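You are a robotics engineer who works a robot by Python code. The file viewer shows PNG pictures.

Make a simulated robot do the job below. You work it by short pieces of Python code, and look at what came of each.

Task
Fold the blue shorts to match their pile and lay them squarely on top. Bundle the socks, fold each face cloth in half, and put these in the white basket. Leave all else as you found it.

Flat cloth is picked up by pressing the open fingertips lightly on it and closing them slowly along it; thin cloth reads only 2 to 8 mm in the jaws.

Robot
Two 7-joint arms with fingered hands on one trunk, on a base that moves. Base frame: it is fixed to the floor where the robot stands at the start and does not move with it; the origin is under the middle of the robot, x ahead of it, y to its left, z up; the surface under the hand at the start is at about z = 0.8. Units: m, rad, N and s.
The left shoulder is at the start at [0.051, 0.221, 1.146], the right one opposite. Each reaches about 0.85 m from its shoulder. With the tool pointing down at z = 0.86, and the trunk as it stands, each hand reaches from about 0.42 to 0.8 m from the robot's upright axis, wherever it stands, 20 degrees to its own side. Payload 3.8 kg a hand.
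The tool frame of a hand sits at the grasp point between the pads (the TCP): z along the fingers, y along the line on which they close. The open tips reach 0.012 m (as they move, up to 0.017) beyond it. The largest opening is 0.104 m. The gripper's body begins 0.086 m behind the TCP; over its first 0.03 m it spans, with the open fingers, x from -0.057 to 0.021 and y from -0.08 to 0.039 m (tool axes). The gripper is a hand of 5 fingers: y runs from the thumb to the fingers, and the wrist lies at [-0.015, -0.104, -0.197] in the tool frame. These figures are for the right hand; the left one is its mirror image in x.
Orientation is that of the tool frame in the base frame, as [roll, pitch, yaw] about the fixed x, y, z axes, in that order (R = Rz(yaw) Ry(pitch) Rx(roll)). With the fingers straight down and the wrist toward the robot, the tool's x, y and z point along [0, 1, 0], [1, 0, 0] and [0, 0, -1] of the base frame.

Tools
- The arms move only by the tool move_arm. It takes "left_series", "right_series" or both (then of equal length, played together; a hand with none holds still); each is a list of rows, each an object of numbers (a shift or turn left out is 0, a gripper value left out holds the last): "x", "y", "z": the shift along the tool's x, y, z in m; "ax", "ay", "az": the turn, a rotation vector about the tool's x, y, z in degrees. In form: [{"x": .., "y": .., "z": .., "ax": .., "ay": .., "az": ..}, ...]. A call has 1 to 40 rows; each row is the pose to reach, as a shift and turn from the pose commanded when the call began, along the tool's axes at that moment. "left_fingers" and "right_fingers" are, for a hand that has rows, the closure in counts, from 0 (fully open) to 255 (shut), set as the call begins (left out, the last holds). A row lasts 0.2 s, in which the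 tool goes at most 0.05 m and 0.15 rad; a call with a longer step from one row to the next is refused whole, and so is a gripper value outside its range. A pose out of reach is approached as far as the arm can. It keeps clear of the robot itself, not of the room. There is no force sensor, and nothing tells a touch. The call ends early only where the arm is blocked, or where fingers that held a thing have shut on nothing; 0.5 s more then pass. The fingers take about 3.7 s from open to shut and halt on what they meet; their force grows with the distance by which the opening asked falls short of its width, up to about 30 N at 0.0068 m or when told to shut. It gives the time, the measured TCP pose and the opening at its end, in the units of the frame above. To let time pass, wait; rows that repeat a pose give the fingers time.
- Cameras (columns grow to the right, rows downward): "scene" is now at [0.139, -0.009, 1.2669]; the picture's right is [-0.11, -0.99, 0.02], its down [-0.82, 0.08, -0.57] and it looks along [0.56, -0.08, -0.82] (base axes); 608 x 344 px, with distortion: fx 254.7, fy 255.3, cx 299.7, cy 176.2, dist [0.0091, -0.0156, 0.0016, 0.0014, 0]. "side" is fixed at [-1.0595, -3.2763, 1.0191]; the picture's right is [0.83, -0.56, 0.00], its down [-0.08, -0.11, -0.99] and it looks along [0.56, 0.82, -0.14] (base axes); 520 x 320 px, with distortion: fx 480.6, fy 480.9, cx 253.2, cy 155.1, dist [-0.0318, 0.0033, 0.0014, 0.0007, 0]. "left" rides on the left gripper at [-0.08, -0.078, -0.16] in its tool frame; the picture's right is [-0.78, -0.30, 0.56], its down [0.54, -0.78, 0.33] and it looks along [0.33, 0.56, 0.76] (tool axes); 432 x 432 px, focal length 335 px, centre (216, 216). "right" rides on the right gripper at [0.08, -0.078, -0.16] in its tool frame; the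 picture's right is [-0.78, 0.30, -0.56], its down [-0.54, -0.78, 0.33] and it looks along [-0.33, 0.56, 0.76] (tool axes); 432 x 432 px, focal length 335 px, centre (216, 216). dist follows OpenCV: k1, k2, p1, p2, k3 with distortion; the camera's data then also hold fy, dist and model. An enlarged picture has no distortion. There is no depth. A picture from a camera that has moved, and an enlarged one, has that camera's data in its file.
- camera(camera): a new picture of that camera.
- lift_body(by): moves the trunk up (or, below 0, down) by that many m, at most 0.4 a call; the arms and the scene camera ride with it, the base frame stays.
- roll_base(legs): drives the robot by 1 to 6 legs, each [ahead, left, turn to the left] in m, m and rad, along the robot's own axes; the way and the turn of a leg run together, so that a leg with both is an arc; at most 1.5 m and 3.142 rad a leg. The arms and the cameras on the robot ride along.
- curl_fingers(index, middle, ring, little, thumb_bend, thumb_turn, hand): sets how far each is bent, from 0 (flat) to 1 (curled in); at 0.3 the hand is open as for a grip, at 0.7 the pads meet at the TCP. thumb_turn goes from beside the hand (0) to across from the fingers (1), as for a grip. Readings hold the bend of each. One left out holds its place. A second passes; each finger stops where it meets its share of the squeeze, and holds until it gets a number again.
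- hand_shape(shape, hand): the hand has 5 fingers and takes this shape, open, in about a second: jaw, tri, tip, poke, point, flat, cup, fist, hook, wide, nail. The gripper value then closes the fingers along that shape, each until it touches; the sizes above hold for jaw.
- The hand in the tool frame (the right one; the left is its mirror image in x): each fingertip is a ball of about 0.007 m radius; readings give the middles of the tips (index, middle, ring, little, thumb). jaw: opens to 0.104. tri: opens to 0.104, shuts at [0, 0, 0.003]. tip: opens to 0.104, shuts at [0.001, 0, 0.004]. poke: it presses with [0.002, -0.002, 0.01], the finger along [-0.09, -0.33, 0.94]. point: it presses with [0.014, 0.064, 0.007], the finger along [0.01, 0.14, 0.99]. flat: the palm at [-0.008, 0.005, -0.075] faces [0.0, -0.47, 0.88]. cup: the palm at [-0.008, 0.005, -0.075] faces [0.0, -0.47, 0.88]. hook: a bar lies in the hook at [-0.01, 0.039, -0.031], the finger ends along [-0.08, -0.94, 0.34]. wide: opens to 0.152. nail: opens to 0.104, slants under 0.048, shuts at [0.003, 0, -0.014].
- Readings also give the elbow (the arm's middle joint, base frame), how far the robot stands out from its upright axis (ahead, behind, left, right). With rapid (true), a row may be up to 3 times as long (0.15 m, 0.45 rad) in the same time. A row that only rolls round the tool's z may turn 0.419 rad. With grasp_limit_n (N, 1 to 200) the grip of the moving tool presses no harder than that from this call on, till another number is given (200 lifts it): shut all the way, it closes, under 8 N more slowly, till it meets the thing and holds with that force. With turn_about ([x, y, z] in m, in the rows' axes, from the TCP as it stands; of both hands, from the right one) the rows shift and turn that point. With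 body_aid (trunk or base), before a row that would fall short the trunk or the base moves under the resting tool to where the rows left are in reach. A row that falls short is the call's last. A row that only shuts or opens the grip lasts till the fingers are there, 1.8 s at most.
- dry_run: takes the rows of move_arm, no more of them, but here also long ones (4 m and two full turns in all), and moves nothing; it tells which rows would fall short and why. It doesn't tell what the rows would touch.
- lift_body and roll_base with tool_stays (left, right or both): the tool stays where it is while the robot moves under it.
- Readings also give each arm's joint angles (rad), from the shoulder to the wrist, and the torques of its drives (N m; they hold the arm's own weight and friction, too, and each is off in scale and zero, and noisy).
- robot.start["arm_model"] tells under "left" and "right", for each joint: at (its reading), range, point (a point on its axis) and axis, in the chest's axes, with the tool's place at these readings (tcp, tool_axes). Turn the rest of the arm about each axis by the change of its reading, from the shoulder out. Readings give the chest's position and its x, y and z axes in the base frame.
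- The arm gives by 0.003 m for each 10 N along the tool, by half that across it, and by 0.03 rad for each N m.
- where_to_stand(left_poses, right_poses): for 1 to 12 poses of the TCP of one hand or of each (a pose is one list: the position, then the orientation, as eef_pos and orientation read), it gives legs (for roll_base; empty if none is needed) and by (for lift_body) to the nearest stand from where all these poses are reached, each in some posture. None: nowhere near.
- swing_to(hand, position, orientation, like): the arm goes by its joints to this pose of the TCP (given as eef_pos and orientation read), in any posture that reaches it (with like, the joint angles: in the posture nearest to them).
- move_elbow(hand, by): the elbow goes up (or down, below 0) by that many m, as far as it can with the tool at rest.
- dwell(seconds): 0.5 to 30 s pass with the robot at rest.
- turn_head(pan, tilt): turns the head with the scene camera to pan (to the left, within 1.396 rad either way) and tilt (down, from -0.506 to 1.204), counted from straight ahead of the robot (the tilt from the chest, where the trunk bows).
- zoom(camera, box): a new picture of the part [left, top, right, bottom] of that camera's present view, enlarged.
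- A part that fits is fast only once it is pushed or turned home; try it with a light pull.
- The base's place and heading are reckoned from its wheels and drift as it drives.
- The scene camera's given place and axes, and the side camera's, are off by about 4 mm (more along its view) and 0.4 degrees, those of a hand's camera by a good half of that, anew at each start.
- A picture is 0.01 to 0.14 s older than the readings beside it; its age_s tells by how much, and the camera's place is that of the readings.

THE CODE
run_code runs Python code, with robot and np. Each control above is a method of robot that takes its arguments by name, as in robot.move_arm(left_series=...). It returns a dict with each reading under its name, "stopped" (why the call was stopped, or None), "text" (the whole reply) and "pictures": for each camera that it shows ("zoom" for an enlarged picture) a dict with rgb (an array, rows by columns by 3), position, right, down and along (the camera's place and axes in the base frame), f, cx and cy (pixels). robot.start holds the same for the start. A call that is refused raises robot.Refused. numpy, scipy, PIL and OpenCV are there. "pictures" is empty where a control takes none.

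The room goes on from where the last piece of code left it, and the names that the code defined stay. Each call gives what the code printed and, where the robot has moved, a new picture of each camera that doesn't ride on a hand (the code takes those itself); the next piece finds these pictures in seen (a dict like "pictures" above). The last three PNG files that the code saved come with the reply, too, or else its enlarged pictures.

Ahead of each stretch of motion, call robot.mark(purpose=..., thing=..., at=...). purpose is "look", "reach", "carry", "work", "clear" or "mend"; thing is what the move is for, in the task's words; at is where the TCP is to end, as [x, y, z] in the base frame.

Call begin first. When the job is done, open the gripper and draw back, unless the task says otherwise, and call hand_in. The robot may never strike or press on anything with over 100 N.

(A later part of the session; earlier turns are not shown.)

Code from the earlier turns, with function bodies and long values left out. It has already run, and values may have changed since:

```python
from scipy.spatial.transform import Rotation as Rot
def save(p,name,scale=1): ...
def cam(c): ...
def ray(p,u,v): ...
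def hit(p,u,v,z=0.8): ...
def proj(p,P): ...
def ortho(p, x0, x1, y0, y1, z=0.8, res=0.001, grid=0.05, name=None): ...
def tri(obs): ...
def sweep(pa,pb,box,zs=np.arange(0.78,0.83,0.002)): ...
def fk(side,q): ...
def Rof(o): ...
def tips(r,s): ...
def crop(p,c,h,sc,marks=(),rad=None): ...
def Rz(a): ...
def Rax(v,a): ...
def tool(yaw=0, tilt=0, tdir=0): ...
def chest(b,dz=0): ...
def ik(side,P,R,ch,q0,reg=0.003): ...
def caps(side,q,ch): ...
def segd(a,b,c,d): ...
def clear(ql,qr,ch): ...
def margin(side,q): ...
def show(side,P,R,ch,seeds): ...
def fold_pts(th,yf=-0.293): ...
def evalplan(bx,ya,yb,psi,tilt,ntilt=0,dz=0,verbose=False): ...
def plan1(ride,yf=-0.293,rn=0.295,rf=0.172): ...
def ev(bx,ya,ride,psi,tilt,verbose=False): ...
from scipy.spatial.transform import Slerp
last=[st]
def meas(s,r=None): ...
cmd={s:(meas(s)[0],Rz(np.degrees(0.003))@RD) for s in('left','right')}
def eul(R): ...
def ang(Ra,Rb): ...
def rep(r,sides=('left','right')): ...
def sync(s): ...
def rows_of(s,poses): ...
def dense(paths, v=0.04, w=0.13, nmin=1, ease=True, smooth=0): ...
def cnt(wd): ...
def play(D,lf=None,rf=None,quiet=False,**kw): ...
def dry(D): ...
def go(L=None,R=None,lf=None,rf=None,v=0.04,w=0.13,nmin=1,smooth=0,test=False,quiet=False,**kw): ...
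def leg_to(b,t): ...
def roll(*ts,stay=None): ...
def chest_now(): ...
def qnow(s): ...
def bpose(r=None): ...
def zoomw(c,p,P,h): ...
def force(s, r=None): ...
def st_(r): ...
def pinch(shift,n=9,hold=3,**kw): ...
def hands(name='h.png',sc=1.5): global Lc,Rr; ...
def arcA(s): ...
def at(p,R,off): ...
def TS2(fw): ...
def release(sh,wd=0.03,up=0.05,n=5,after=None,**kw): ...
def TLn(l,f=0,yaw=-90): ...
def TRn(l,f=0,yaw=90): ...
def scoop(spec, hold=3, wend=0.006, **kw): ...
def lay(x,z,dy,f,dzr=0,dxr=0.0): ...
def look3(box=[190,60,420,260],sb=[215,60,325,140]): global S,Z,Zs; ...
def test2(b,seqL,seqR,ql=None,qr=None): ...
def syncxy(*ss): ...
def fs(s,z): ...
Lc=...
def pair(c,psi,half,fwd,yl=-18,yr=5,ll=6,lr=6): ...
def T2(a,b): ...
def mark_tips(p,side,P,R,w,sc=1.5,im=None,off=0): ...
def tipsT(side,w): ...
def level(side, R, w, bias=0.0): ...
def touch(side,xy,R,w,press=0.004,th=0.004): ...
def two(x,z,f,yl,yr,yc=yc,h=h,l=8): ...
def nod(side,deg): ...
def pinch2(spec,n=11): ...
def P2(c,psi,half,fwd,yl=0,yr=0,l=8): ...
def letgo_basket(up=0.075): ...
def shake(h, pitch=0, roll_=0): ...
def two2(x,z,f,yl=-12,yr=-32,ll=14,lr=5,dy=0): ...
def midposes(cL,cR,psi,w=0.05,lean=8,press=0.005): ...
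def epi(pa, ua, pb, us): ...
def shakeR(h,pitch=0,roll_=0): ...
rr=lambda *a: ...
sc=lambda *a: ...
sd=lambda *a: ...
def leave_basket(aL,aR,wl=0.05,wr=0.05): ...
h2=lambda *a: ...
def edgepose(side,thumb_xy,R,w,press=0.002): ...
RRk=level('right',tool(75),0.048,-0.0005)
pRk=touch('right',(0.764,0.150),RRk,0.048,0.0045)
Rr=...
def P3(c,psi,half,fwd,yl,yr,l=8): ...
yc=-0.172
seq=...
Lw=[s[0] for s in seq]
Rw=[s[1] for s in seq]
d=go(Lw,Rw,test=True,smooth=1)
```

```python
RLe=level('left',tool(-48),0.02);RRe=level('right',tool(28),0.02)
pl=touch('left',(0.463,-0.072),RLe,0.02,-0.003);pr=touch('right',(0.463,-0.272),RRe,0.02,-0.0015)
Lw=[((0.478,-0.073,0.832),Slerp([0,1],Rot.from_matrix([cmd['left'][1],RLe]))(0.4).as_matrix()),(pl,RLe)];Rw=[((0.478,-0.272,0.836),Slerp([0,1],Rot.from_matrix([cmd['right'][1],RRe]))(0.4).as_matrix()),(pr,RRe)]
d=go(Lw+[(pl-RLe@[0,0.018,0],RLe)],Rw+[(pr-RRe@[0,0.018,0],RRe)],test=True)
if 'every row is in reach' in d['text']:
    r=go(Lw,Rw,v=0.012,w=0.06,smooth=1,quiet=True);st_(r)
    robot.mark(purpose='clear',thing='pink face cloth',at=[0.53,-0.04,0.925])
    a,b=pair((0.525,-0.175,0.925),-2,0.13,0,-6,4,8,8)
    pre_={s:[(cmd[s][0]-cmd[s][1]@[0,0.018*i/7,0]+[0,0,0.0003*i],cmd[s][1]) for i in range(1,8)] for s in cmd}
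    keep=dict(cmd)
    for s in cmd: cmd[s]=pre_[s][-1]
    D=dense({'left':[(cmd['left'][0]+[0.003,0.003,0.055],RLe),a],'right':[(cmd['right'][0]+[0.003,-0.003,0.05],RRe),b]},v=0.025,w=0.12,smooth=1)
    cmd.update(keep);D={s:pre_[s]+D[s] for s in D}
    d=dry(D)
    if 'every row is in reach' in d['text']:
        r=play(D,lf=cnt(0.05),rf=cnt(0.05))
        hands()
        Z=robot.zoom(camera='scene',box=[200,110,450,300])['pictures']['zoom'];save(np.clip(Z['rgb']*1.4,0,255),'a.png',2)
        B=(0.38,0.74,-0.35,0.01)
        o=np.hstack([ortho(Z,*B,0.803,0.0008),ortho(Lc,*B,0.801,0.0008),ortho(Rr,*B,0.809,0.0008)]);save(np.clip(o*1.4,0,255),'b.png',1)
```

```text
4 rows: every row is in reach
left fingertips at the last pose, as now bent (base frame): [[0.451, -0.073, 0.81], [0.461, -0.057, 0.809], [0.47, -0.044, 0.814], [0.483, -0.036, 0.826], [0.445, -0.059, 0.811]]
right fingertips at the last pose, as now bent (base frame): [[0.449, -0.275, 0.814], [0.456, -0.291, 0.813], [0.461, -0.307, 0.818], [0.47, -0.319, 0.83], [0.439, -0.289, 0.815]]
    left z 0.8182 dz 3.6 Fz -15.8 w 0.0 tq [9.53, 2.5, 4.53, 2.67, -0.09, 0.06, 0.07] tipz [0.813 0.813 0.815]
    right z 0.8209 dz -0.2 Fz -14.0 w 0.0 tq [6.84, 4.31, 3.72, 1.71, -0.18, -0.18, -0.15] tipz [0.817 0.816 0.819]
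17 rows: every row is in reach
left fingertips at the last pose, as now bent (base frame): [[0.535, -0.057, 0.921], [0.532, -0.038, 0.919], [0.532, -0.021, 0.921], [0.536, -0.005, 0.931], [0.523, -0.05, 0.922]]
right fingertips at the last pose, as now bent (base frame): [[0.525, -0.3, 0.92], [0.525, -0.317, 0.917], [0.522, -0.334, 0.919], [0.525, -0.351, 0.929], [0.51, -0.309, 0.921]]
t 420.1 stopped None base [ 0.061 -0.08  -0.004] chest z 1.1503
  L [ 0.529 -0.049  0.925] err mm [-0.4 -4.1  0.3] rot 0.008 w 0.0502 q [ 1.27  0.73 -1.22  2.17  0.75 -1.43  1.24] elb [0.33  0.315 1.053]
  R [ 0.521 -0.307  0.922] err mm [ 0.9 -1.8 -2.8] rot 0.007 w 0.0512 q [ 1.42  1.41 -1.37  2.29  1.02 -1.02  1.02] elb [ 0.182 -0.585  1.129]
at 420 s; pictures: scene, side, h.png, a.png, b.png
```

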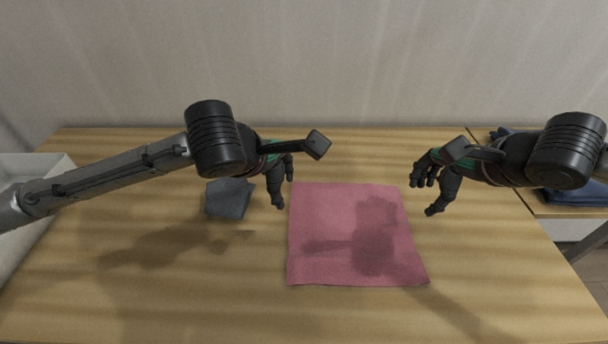

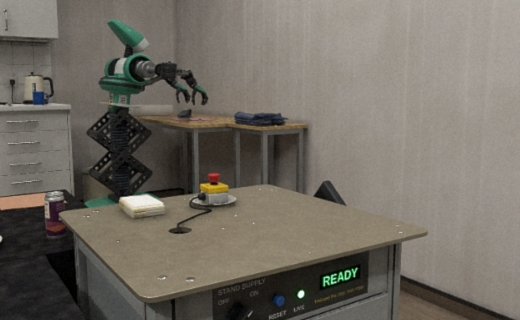

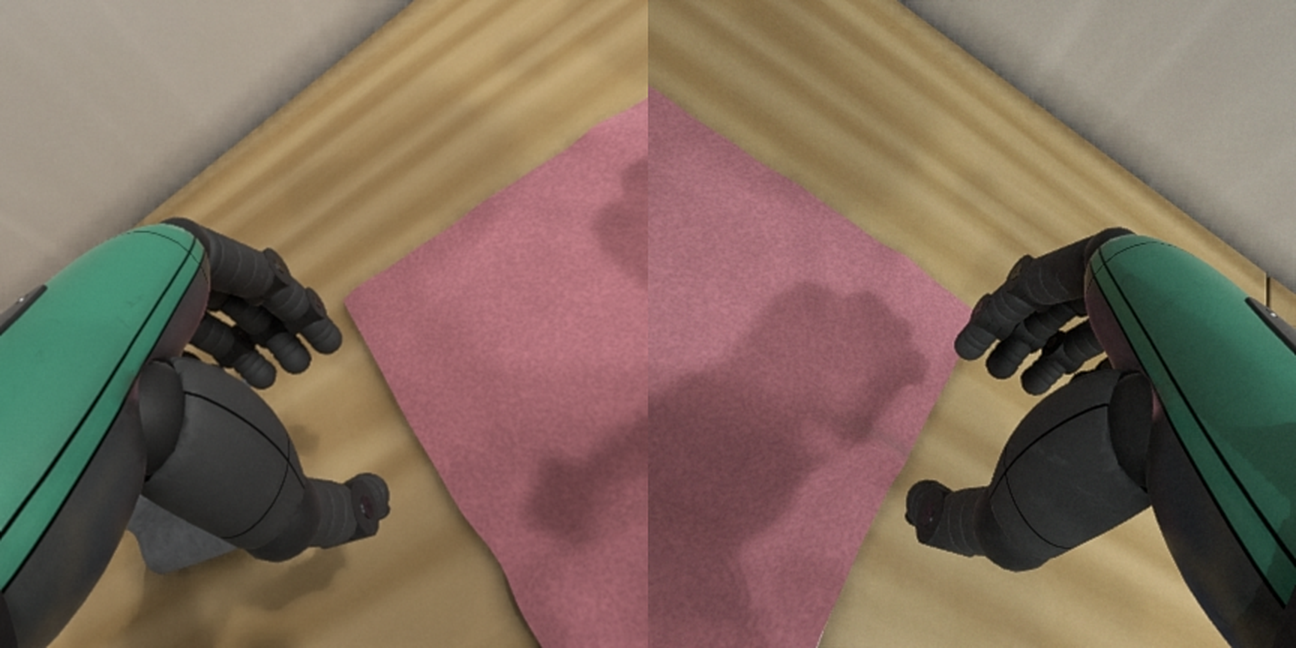

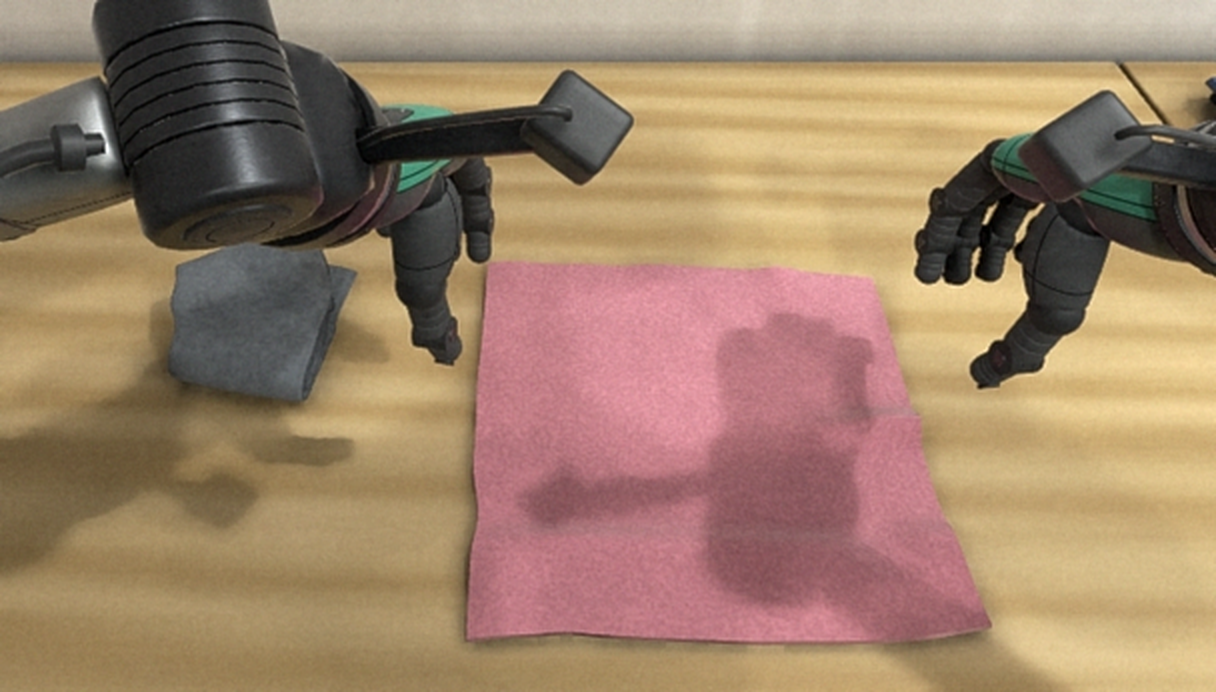

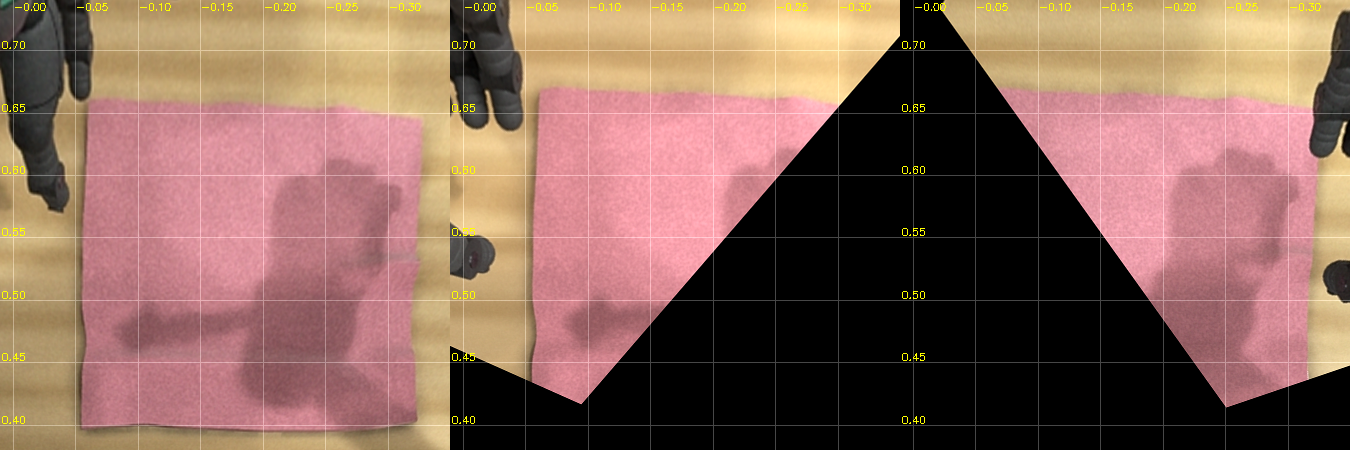

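```python
mL,mR=midposes((0.538,-0.081),(0.531,-0.290),-1.6,lean=5.5,press=0.0042)
Lw=[(mL[0]+[0,0,0.03],mL[1]),mL];Rw=[(mR[0]+[0,0,0.03],mR[1]),mR]
d=go(Lw,Rw,test=True)
if 'every row is in reach' in d['text']:
    robot.mark(purpose='reach',thing='pink face cloth',at=mL[0].tolist())
    r=go(Lw,Rw,v=0.025,smooth=1);st_(r)
    spec={}
    for s in cmd:
        tz=tips(r,s)[:,2];e=min(tz[0],tz[1])-tz[4];dz=r[s+'_eef_pos'][2]-cmd[s][0][2]
        spec[s]=(float(np.clip(np.degrees((e+0.0003)/0.064),-1.5,1.5)),float(np.clip(dz-0.004,-0.003,0.001)))
    print(spec)
    robot.mark(purpose='work',thing='pink face cloth',at=mL[0].tolist())
    r=pinch2(spec,n=10)
    hands();save(np.clip(np.hstack([Lc['rgb'],Rr['rgb']])*1.4,0,255),'h.png',1.5)
    Z=robot.zoom(camera='scene',box=[240,140,460,300])['pictures']['zoom'];save(np.clip(Z['rgb']*1.4,0,255),'a.png',2)
    Zs=robot.zoom(camera='side',box=[165,85,252,138])['pictures']['zoom'];save(np.clip(Zs['rgb']*1.6,0,255),'s.png',2.5)
```

```text
5 rows: every row is in reach
left fingertips at the last pose, as now bent (base frame): [[0.57, -0.092, 0.805], [0.57, -0.075, 0.804], [0.571, -0.059, 0.805], [0.573, -0.043, 0.817], [0.505, -0.085, 0.805]]
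right fingertips at the last pose, as now bent (base frame): [[0.565, -0.286, 0.811], [0.566, -0.303, 0.811], [0.565, -0.319, 0.812], [0.567, -0.335, 0.822], [0.5, -0.29, 0.81]]
t 421.8 stopped None base [ 0.058 -0.08  -0.004] chest z 1.1509
  L [ 0.537 -0.085  0.811] err mm [-0.8 -4.2  3.3] rot 0.010 w 0.0502 q [ 1.13  0.55 -1.41  1.95  0.42 -1.39  1.42] elb [0.336 0.266 1.004]
  R [ 0.533 -0.291  0.818] err mm [ 2.2 -1.   2.5] rot 0.013 w 0.0515 q [ 1.28  1.24 -1.55  2.17  0.6  -0.95  1.3 ] elb [ 0.22  -0.569  1.095]
    left z 0.8112 dz 3.3 Fz -17.4 w 0.0502 tq [10.58, -0.22, 4.9, 2.01, -0.3, 0.23, -0.12] tipz [0.809 0.807 0.807]
    right z 0.8180 dz 2.5 Fz -10.3 w 0.0515 tq [6.05, 3.03, 2.6, 1.63, 0.15, -0.15, -0.13] tipz [0.816 0.815 0.813]
{'left': (-0.1141766953391113, -0.0007193656366074573), 'right': (1.5, -0.001518783287005717)}
    left z 0.8110 dz 3.8 Fz -16.9 w 0.0 tq [10.71, 0.13, 4.65, 1.38, -0.47, -0.14, -0.08] tipz [0.808 0.807 0.808]
    right z 0.8182 dz 4.2 Fz -5.8 w 0.0003 tq [3.86, 3.05, 0.97, 1.66, 0.51, -0.46, -0.08] tipz [0.815 0.813 0.815]
left [[-0.0067, 0.0017, 0.0037], [0.0098, 0.0024, 0.003], [0.0277, 0.0, 0.0008], [0.0433, 0.0008, -0.0131], [-0.0002, -0.0117, 0.0029]] [0.7, 0.72, 0.72, 0.72, 0.67, 1.0]
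right [[0.0069, 0.0041, 0.0045], [-0.011, 0.0045, 0.0039], [-0.0273, -0.0008, 0.001], [-0.0435, 0.0022, -0.0122], [0.001, -0.0175, 0.0035]] [0.69, 0.71, 0.72, 0.72, 0.66, 1.0]
at 425 s; pictures: scene, side, h.png, a.png, s.png
```

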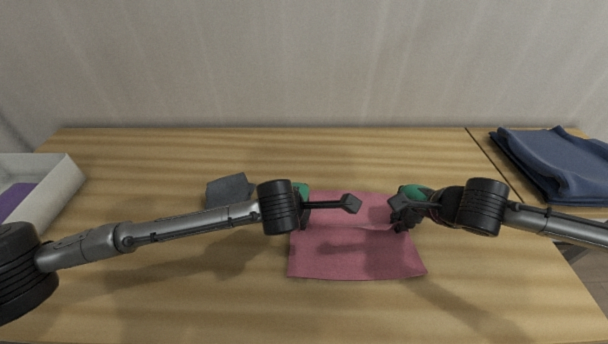

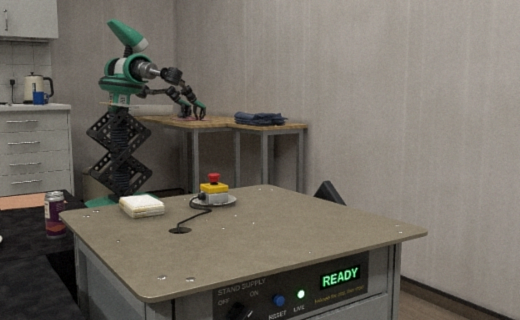

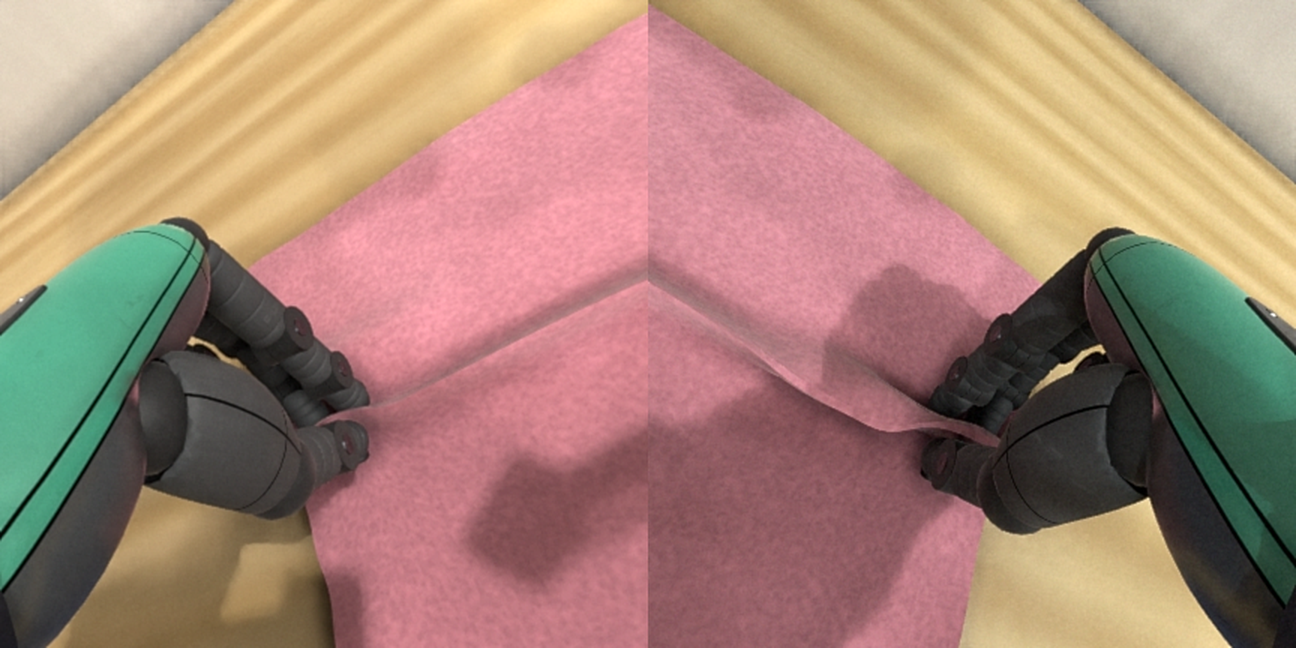

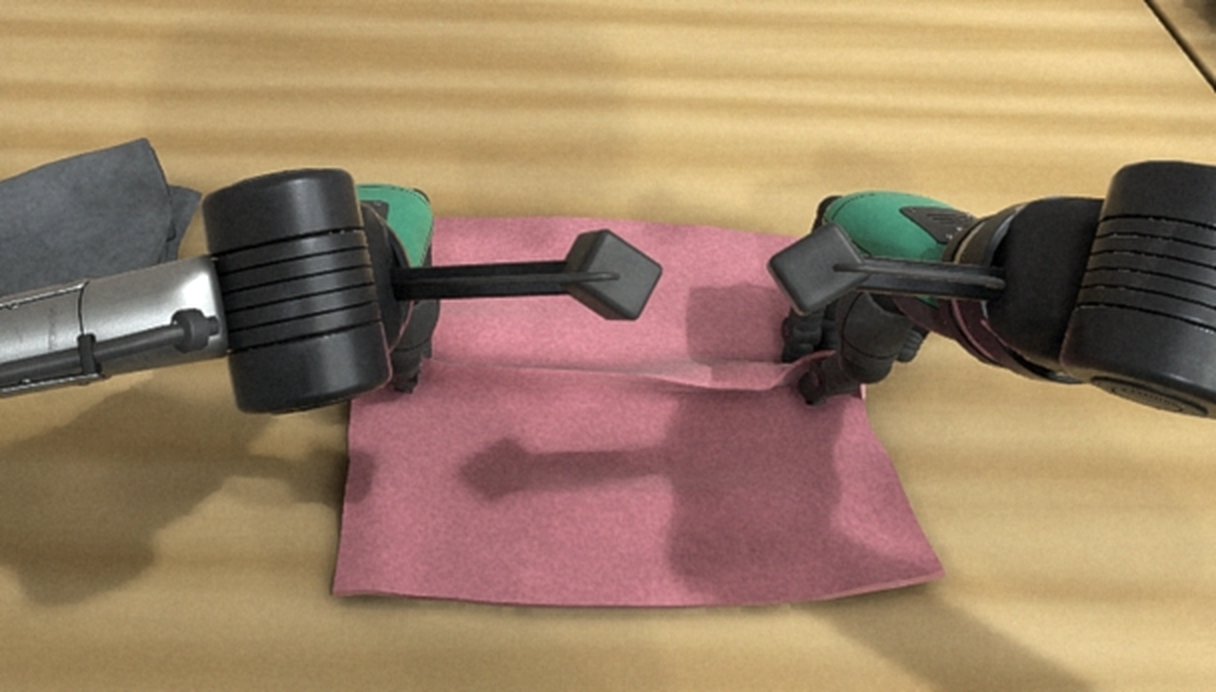

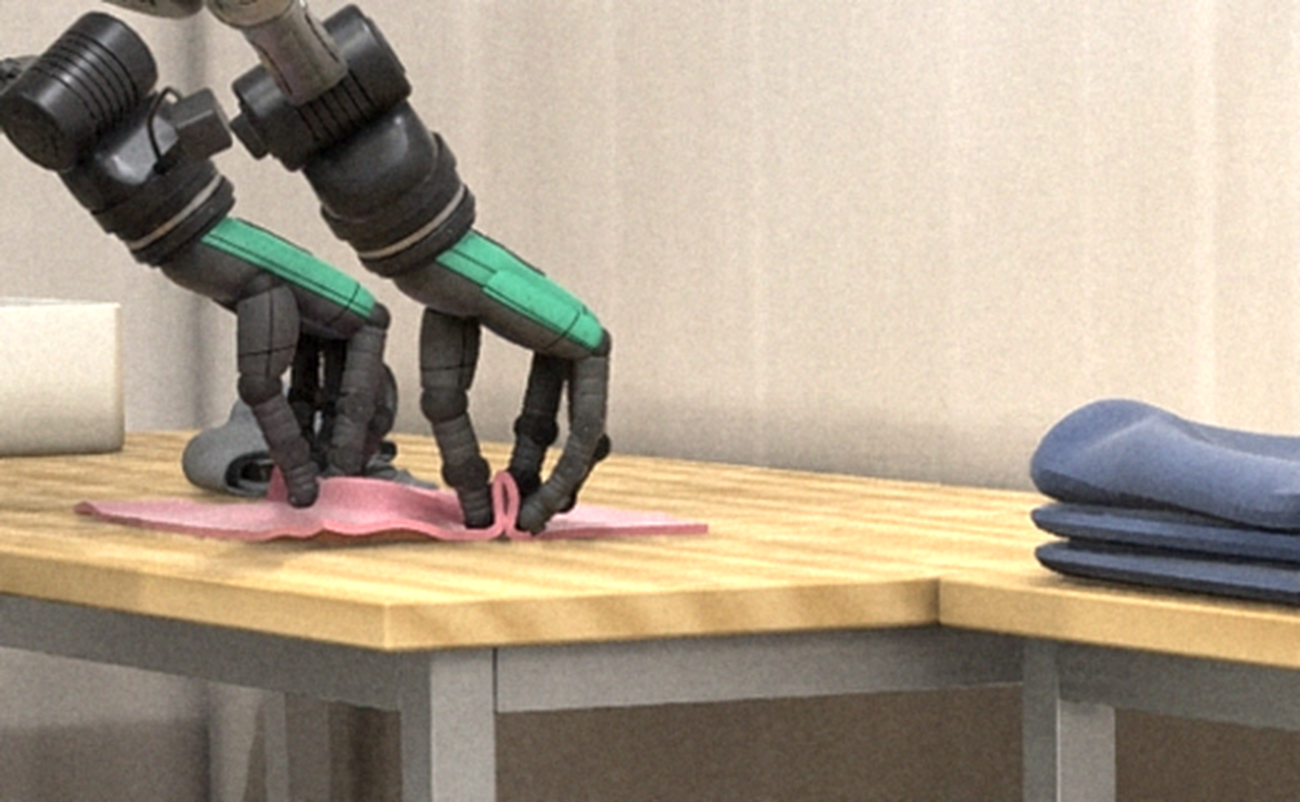

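```python
a,b=P2((0.60,-0.14,1.05),8,0.105,18,-3,0)
robot.mark(purpose='work',thing='pink face cloth',at=a[0].tolist())
Lw=[(cmd['left'][0]+[0,0,0.05],cmd['left'][1]),a];Rw=[(cmd['right'][0]+[0,0,0.05],cmd['right'][1]),b]
r=go(Lw,Rw,v=0.025,smooth=1)
for s in cmd: print(s,r[s+'_fingertips'])
hands()
Z=robot.zoom(camera='scene',box=[220,50,450,230])['pictures']['zoom'];save(np.clip(Z['rgb']*1.5,0,255),'a.png',2)
Zs=robot.zoom(camera='side',box=[165,70,252,123])['pictures']['zoom'];save(np.clip(Zs['rgb']*1.6,0,255),'s.png',2.5)
```

```text
t 427.5 stopped None base [ 0.06  -0.08  -0.004] chest z 1.1507
  L [ 0.585 -0.039  1.05 ] err mm [-0.6 -2.6  0.3] rot 0.012 w 0.0 q [ 1.44  0.62 -1.13  2.14  0.57 -1.66  1.35] elb [0.359 0.288 1.089]
  R [ 0.616 -0.245  1.055] err mm [ 0.9 -1.2 -1.1] rot 0.007 w 0.0 q [ 1.61  1.15 -1.27  2.11  0.99 -1.02  0.97] elb [ 0.255 -0.557  1.139]
left [[-0.0069, 0.002, 0.0037], [0.0089, 0.0017, 0.0043], [0.0277, 0.0, 0.0008], [0.0433, 0.0008, -0.0131], [0.0, -0.0114, 0.0027]]
right [[0.0072, 0.0053, 0.006], [-0.01, 0.0046, 0.0046], [-0.0273, -0.0008, 0.001], [-0.0435, 0.0022, -0.0122], [0.0027, -0.0115, 0.0028]]
at 429 s; pictures: scene, side, h.png, a.png, s.png
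```

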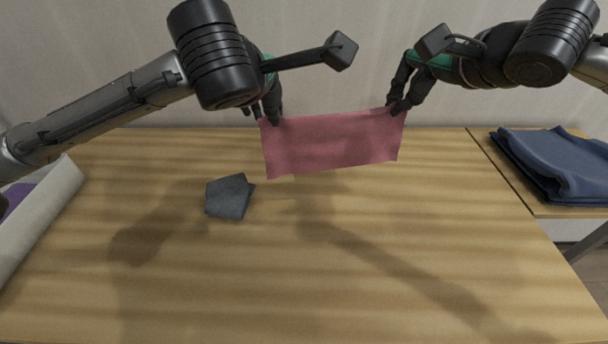

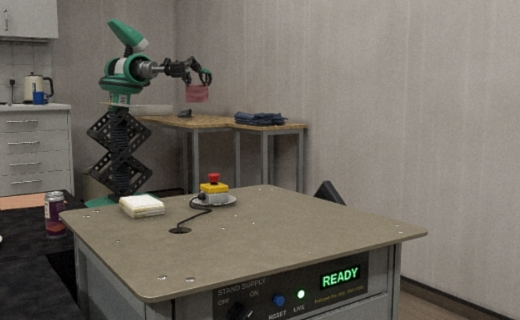

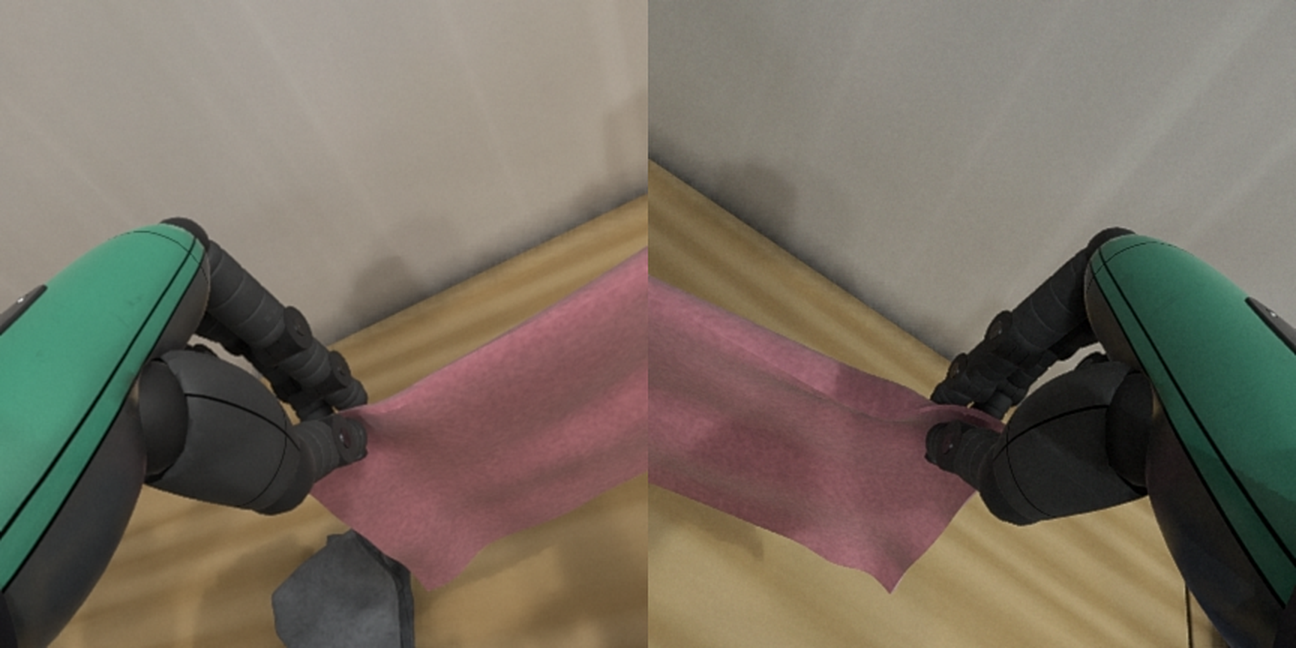

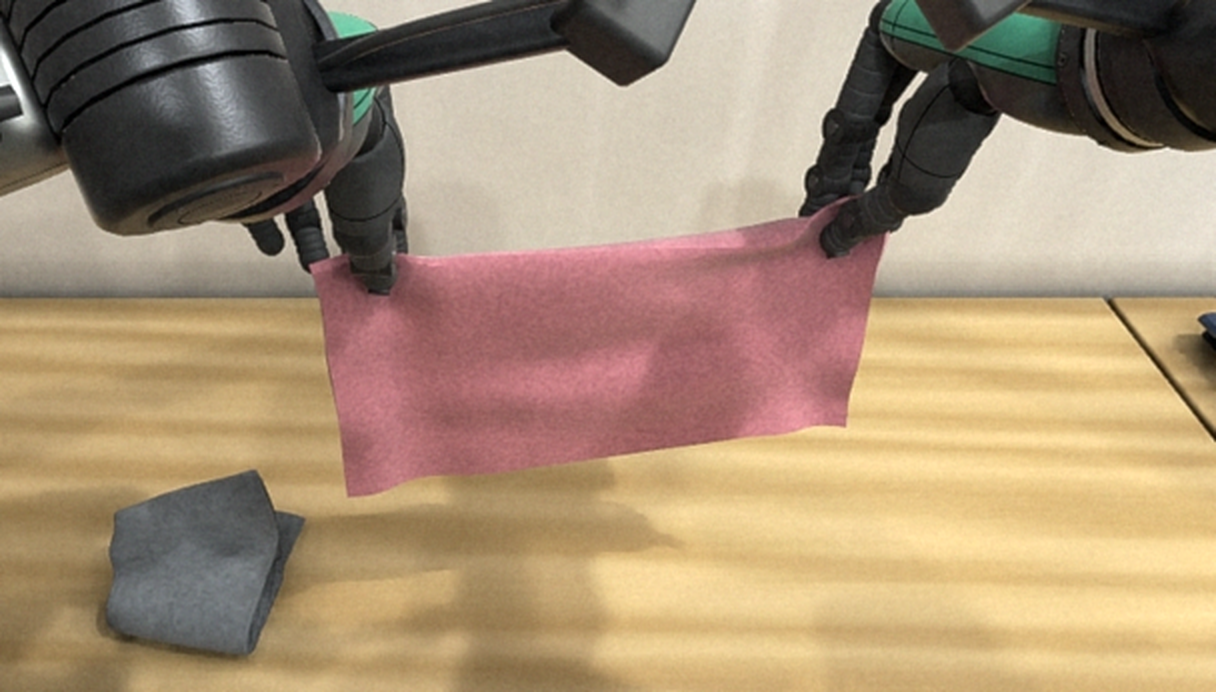

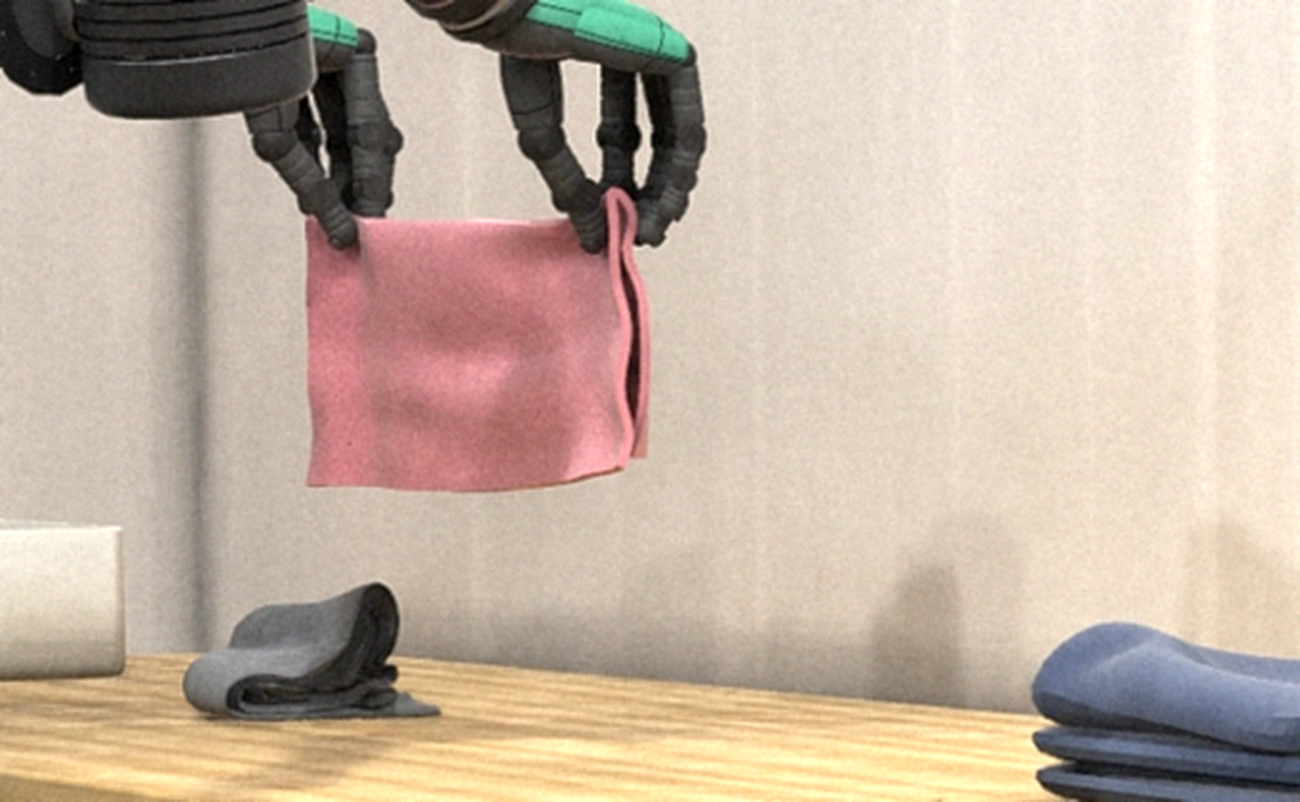

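```python
robot.mark(purpose='carry',thing='pink face cloth',at=[0.40,0.56,0.872])
r=roll((0.085,0.07,57.5))
for s in cmd: print(s,r[s+'_fingertips'])
hands()
B=(0.28,0.74,0.42,0.78)
Zb=robot.zoom(camera='scene',box=[230,85,430,235])['pictures']['zoom']
o=np.hstack([ortho(Zb,*B,0.885,0.0009),ortho(Lc,*B,0.882,0.0009),ortho(Rr,*B,0.89,0.0009)]);save(np.clip(o*1.3,0,255),'b.png',1.2)
```

```text
t 431.7 stopped None base [0.084 0.068 1.039] chest z 1.1507
  L [0.313 0.542 1.05 ] err mm [ 2.1 -1.9  0.2] rot 0.010 w 0.0 q [ 1.44  0.62 -1.13  2.14  0.56 -1.66  1.35] elb [-0.084  0.513  1.089]
  R [0.507 0.464 1.055] err mm [ 2.5 -0.2 -0.9] rot 0.009 w 0.0 q [ 1.61  1.15 -1.27  2.11  0.99 -1.02  0.97] elb [ 0.594 -0.004  1.139]
left [[-0.0058, 0.0013, 0.0039], [0.0097, 0.003, 0.0046], [0.0277, 0.0, 0.0008], [0.0433, 0.0008, -0.0131], [0.0023, -0.0107, 0.0031]]
right [[0.0061, 0.0047, 0.005], [-0.01, 0.0043, 0.0033], [-0.0273, -0.0008, 0.001], [-0.0435, 0.0022, -0.0122], [0.0021, -0.0109, 0.0032]]
at 432 s; pictures: scene, side, h.png, b.png
```

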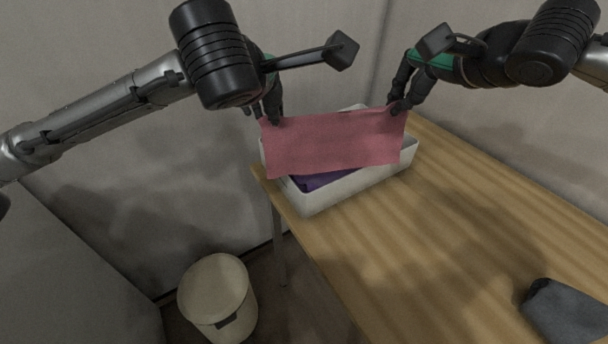

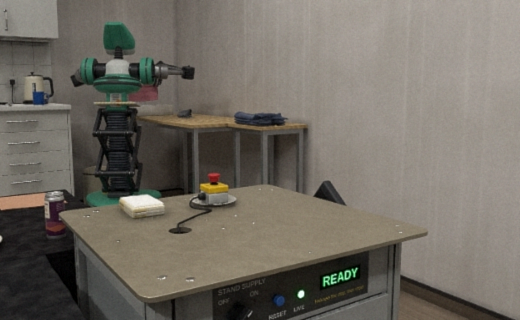

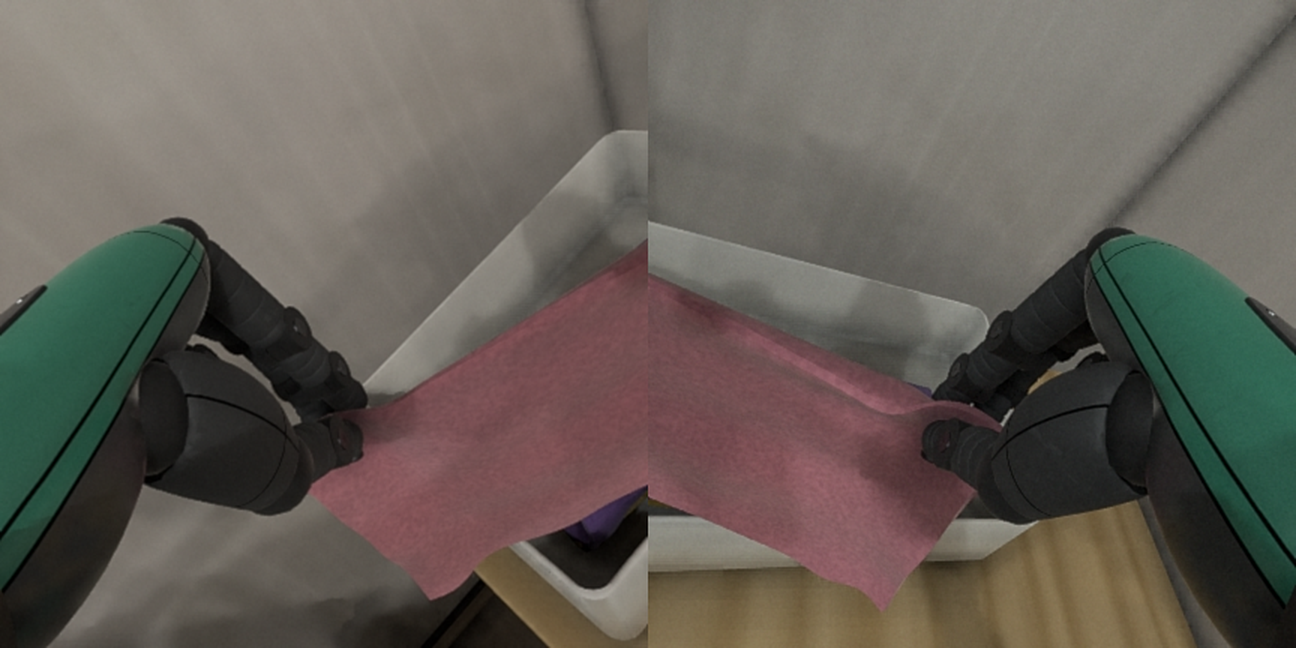

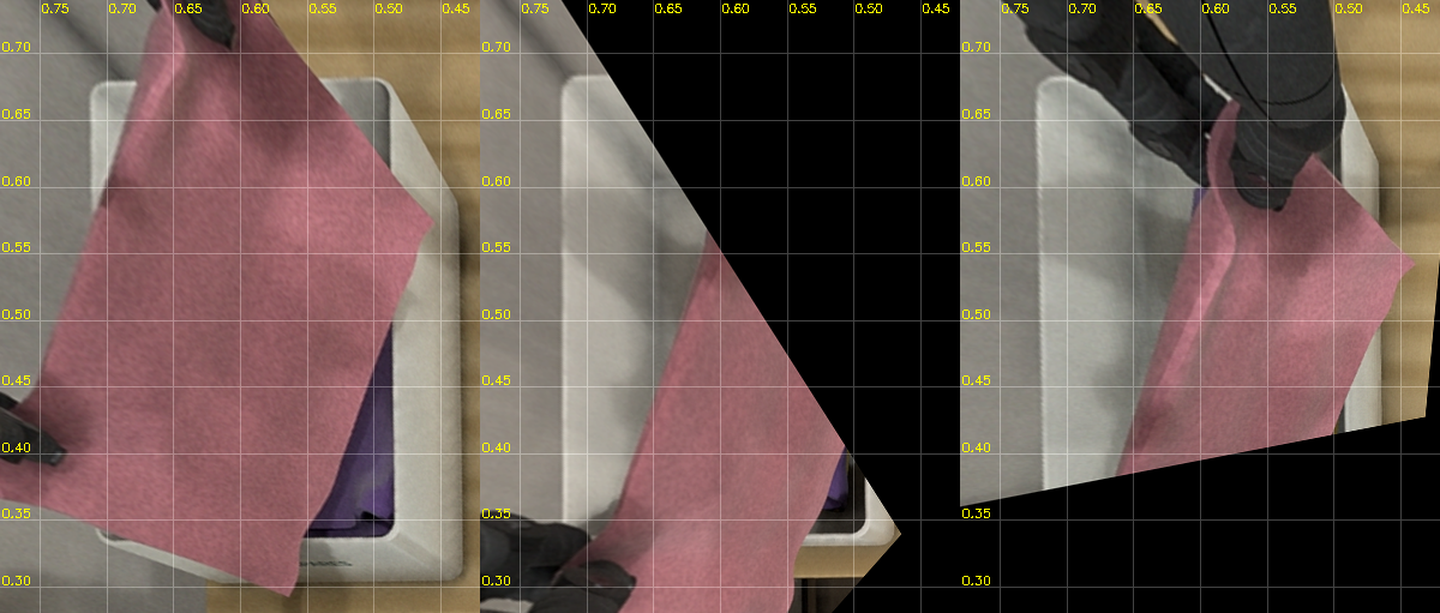

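```python
xb=0.508
seq=[P2((0.49,0.62,1.045),84,0.105,30,-4,0),P2((xb,0.66,1.0),88,0.105,35,-4,0),P2((xb,0.688,0.958),88,0.105,39,-4,0),
     P2((xb,0.668,0.94),88,0.104,34,-5,2,7),P2((xb,0.618,0.908),88,0.103,22,-8,6,6),P2((xb,0.556,0.873),88,0.102,9,-11,9,4)]
Lw=[s[0] for s in seq];Rw=[(s[1][0]+[0,0.004,-0.006],s[1][1]) for s in seq]
d=go(Lw,Rw,test=True,smooth=1)
if 'every row is in reach' in d['text']:
    r=go(Lw[:3],Rw[:3],v=0.025,smooth=1,quiet=True)
    Za=robot.zoom(camera='scene',box=[240,85,440,235])['pictures']['zoom']
    r=go(Lw[3:],Rw[3:],v=0.02,w=0.08,smooth=1);st_(r)
    hands();Zb=robot.zoom(camera='scene',box=[240,85,440,235])['pictures']['zoom'];save(np.clip(np.hstack([Za['rgb'],Zb['rgb']])*1.5,0,255),'a.png',1.3)
    save(np.clip(np.hstack([Lc['rgb'],Rr['rgb']])*1.6,0,255),'h.png',1.5)
    B=(0.30,0.72,0.45,0.75)
    o=np.hstack([ortho(Lc,*B,0.828,0.0008),ortho(Rr,*B,0.836,0.0008)]);save(np.clip(o*1.6,0,255),'b.png',1.3)
```

```text
13 rows: every row is in reach
left fingertips at the last pose, as now bent (base frame): [[0.414, 0.56, 0.87], [0.4, 0.564, 0.869], [0.382, 0.565, 0.871], [0.365, 0.567, 0.884], [0.404, 0.549, 0.868]]
right fingertips at the last pose, as now bent (base frame): [[0.604, 0.563, 0.868], [0.62, 0.564, 0.87], [0.638, 0.562, 0.87], [0.654, 0.564, 0.882], [0.609, 0.548, 0.868]]
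t 440.5 stopped None base [0.084 0.069 1.038] chest z 1.151
  L [0.408 0.559 0.874] err mm [ 1.8 -0.9  0.6] rot 0.010 w 0.0 q [ 1.29  0.2  -1.35  1.51  0.34 -1.6   1.51] elb [0.03  0.471 1.031]
  R [0.612 0.558 0.872] err mm [ 1.6  1.7 -0.7] rot 0.009 w 0.0 q [ 1.37  0.72 -1.27  1.1   1.69 -0.77 -0.46] elb [0.563 0.109 1.074]
    left z 0.8736 dz 0.6 Fz -27.4 w 0.0 tq [17.03, -2.38, 7.29, 2.85, -0.84, 0.14, -0.09] tipz [0.87  0.869 0.869]
    right z 0.8723 dz -0.7 Fz -21.4 w 0.0 tq [17.01, 1.94, 5.1, 1.95, 0.32, 0.32, -0.01] tipz [0.869 0.869 0.868]
at 440 s; pictures: scene, side, a.png, h.png, b.png
```

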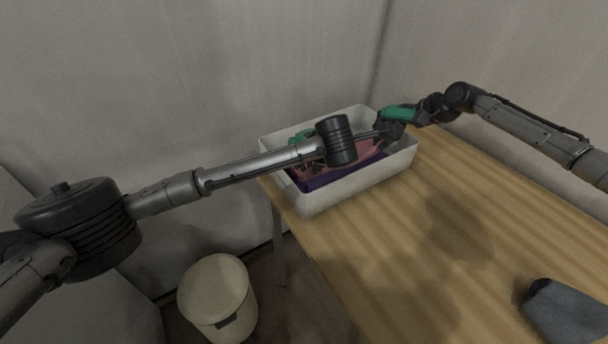

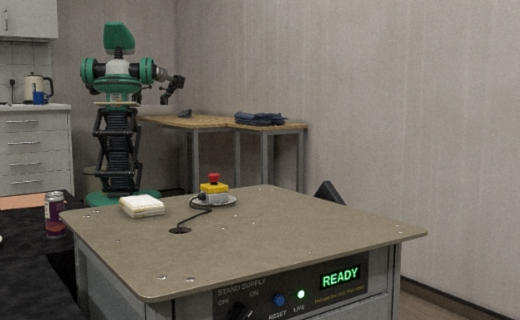

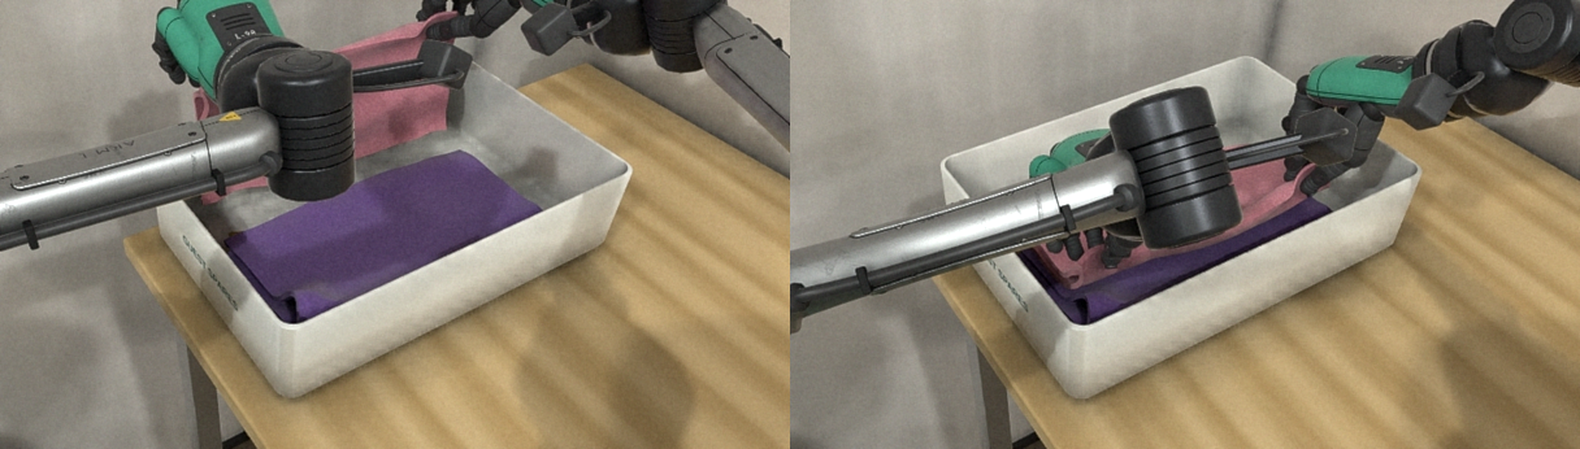

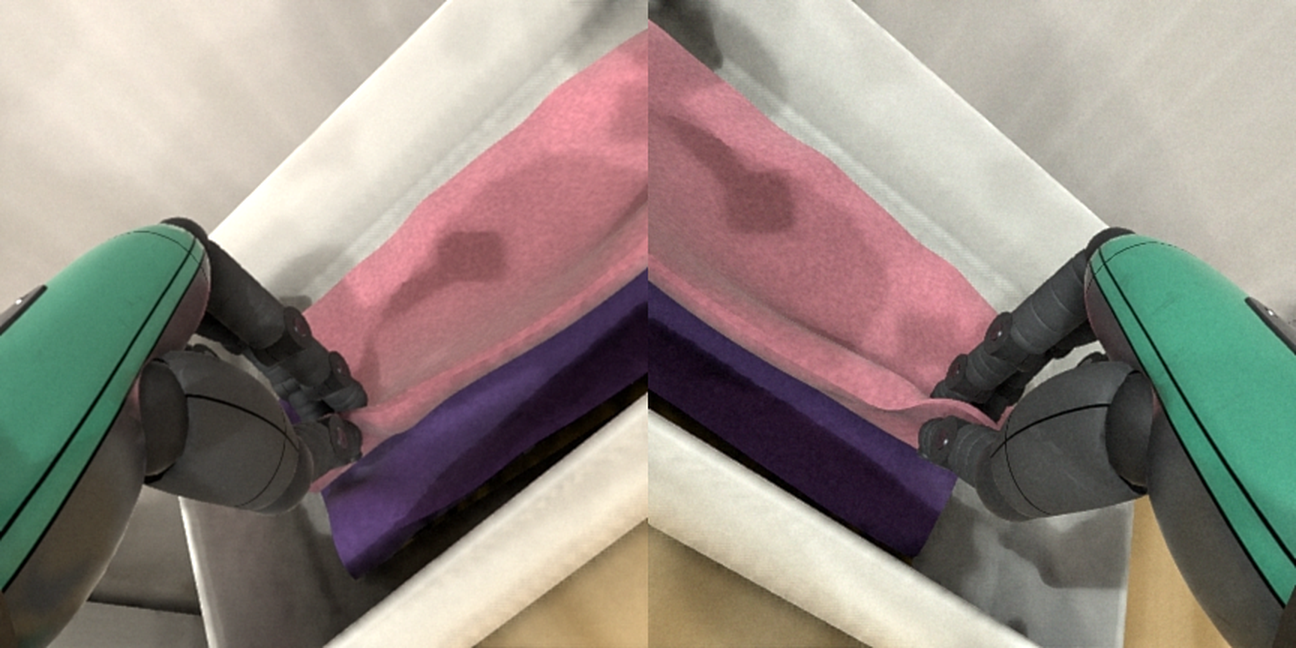

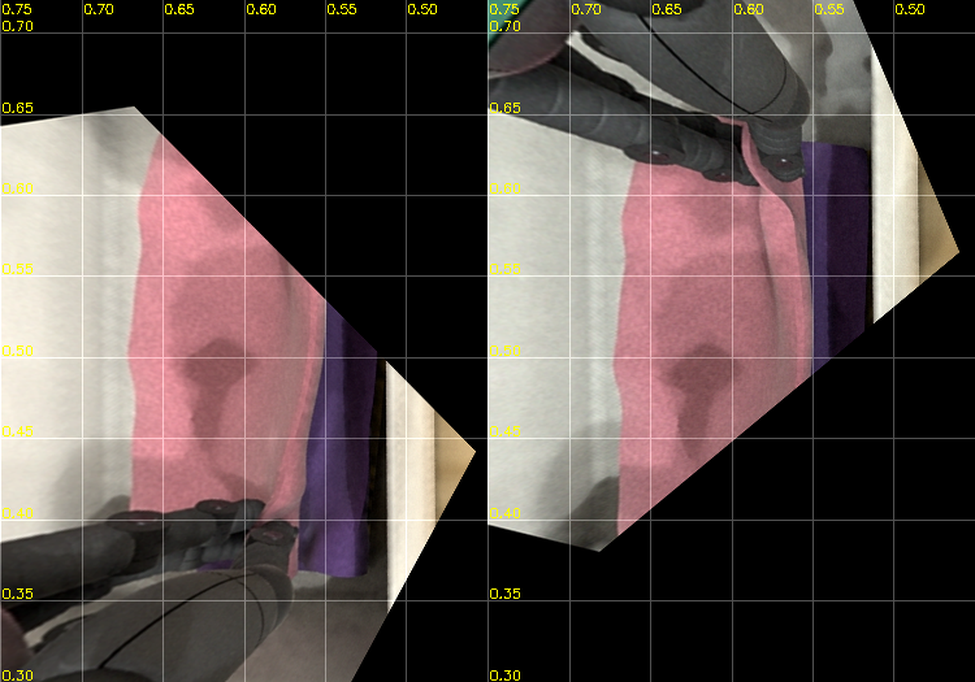

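```python
go([(cmd['left'][0]+[0,-0.011,0],cmd['left'][1])],[(cmd['right'][0]+[0,-0.008,0],cmd['right'][1])],v=0.007,quiet=True)
robot.mark(purpose='clear',thing='pink face cloth',at=[0.34,0.50,0.99])
r=leave_basket((np.array([0.34,0.50,0.99]),tool(55,12,55)),(np.array([0.63,0.40,0.985]),tool(70,8,60)),0.05,0.06)
hands();Zb=robot.zoom(camera='scene',box=[240,85,440,235])['pictures']['zoom'];save(np.clip(Zb['rgb']*1.5,0,255),'a.png',2)
save(np.clip(np.hstack([Lc['rgb'],Rr['rgb']])*1.5,0,255),'h.png',1.5)
B=(0.30,0.72,0.45,0.75)
o=np.hstack([ortho(Zb,*B,0.83,0.0008),ortho(Lc,*B,0.828,0.0008),ortho(Rr,*B,0.836,0.0008)]);save(np.clip(o*1.5,0,255),'b.png',1.2)
```

```text
14 rows: every row is in reach
left fingertips at the last pose, as now bent (base frame): [[0.349, 0.498, 0.987], [0.338, 0.508, 0.986], [0.32, 0.514, 0.989], [0.306, 0.522, 1.003], [0.335, 0.492, 0.985]]
right fingertips at the last pose, as now bent (base frame): [[0.627, 0.409, 0.979], [0.641, 0.402, 0.981], [0.657, 0.392, 0.983], [0.672, 0.387, 0.996], [0.624, 0.393, 0.979]]
t 444.6 stopped None base [0.084 0.069 1.038] chest z 1.1503
  L [0.342 0.499 0.991] err mm [ 1.8 -1.3  0.6] rot 0.008 w 0.0498 q [ 1.39  0.48 -1.22  2.07  0.56 -1.68  1.25] elb [-0.045  0.506  1.069]
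  R [0.632 0.401 0.983] err mm [ 1.8  1.3 -1.8] rot 0.011 w 0.0601 q [ 1.53  1.33 -1.31  1.93  1.18 -0.96  0.52] elb [ 0.588 -0.055  1.134]
at 445 s; pictures: scene, side, a.png, h.png, b.png
```

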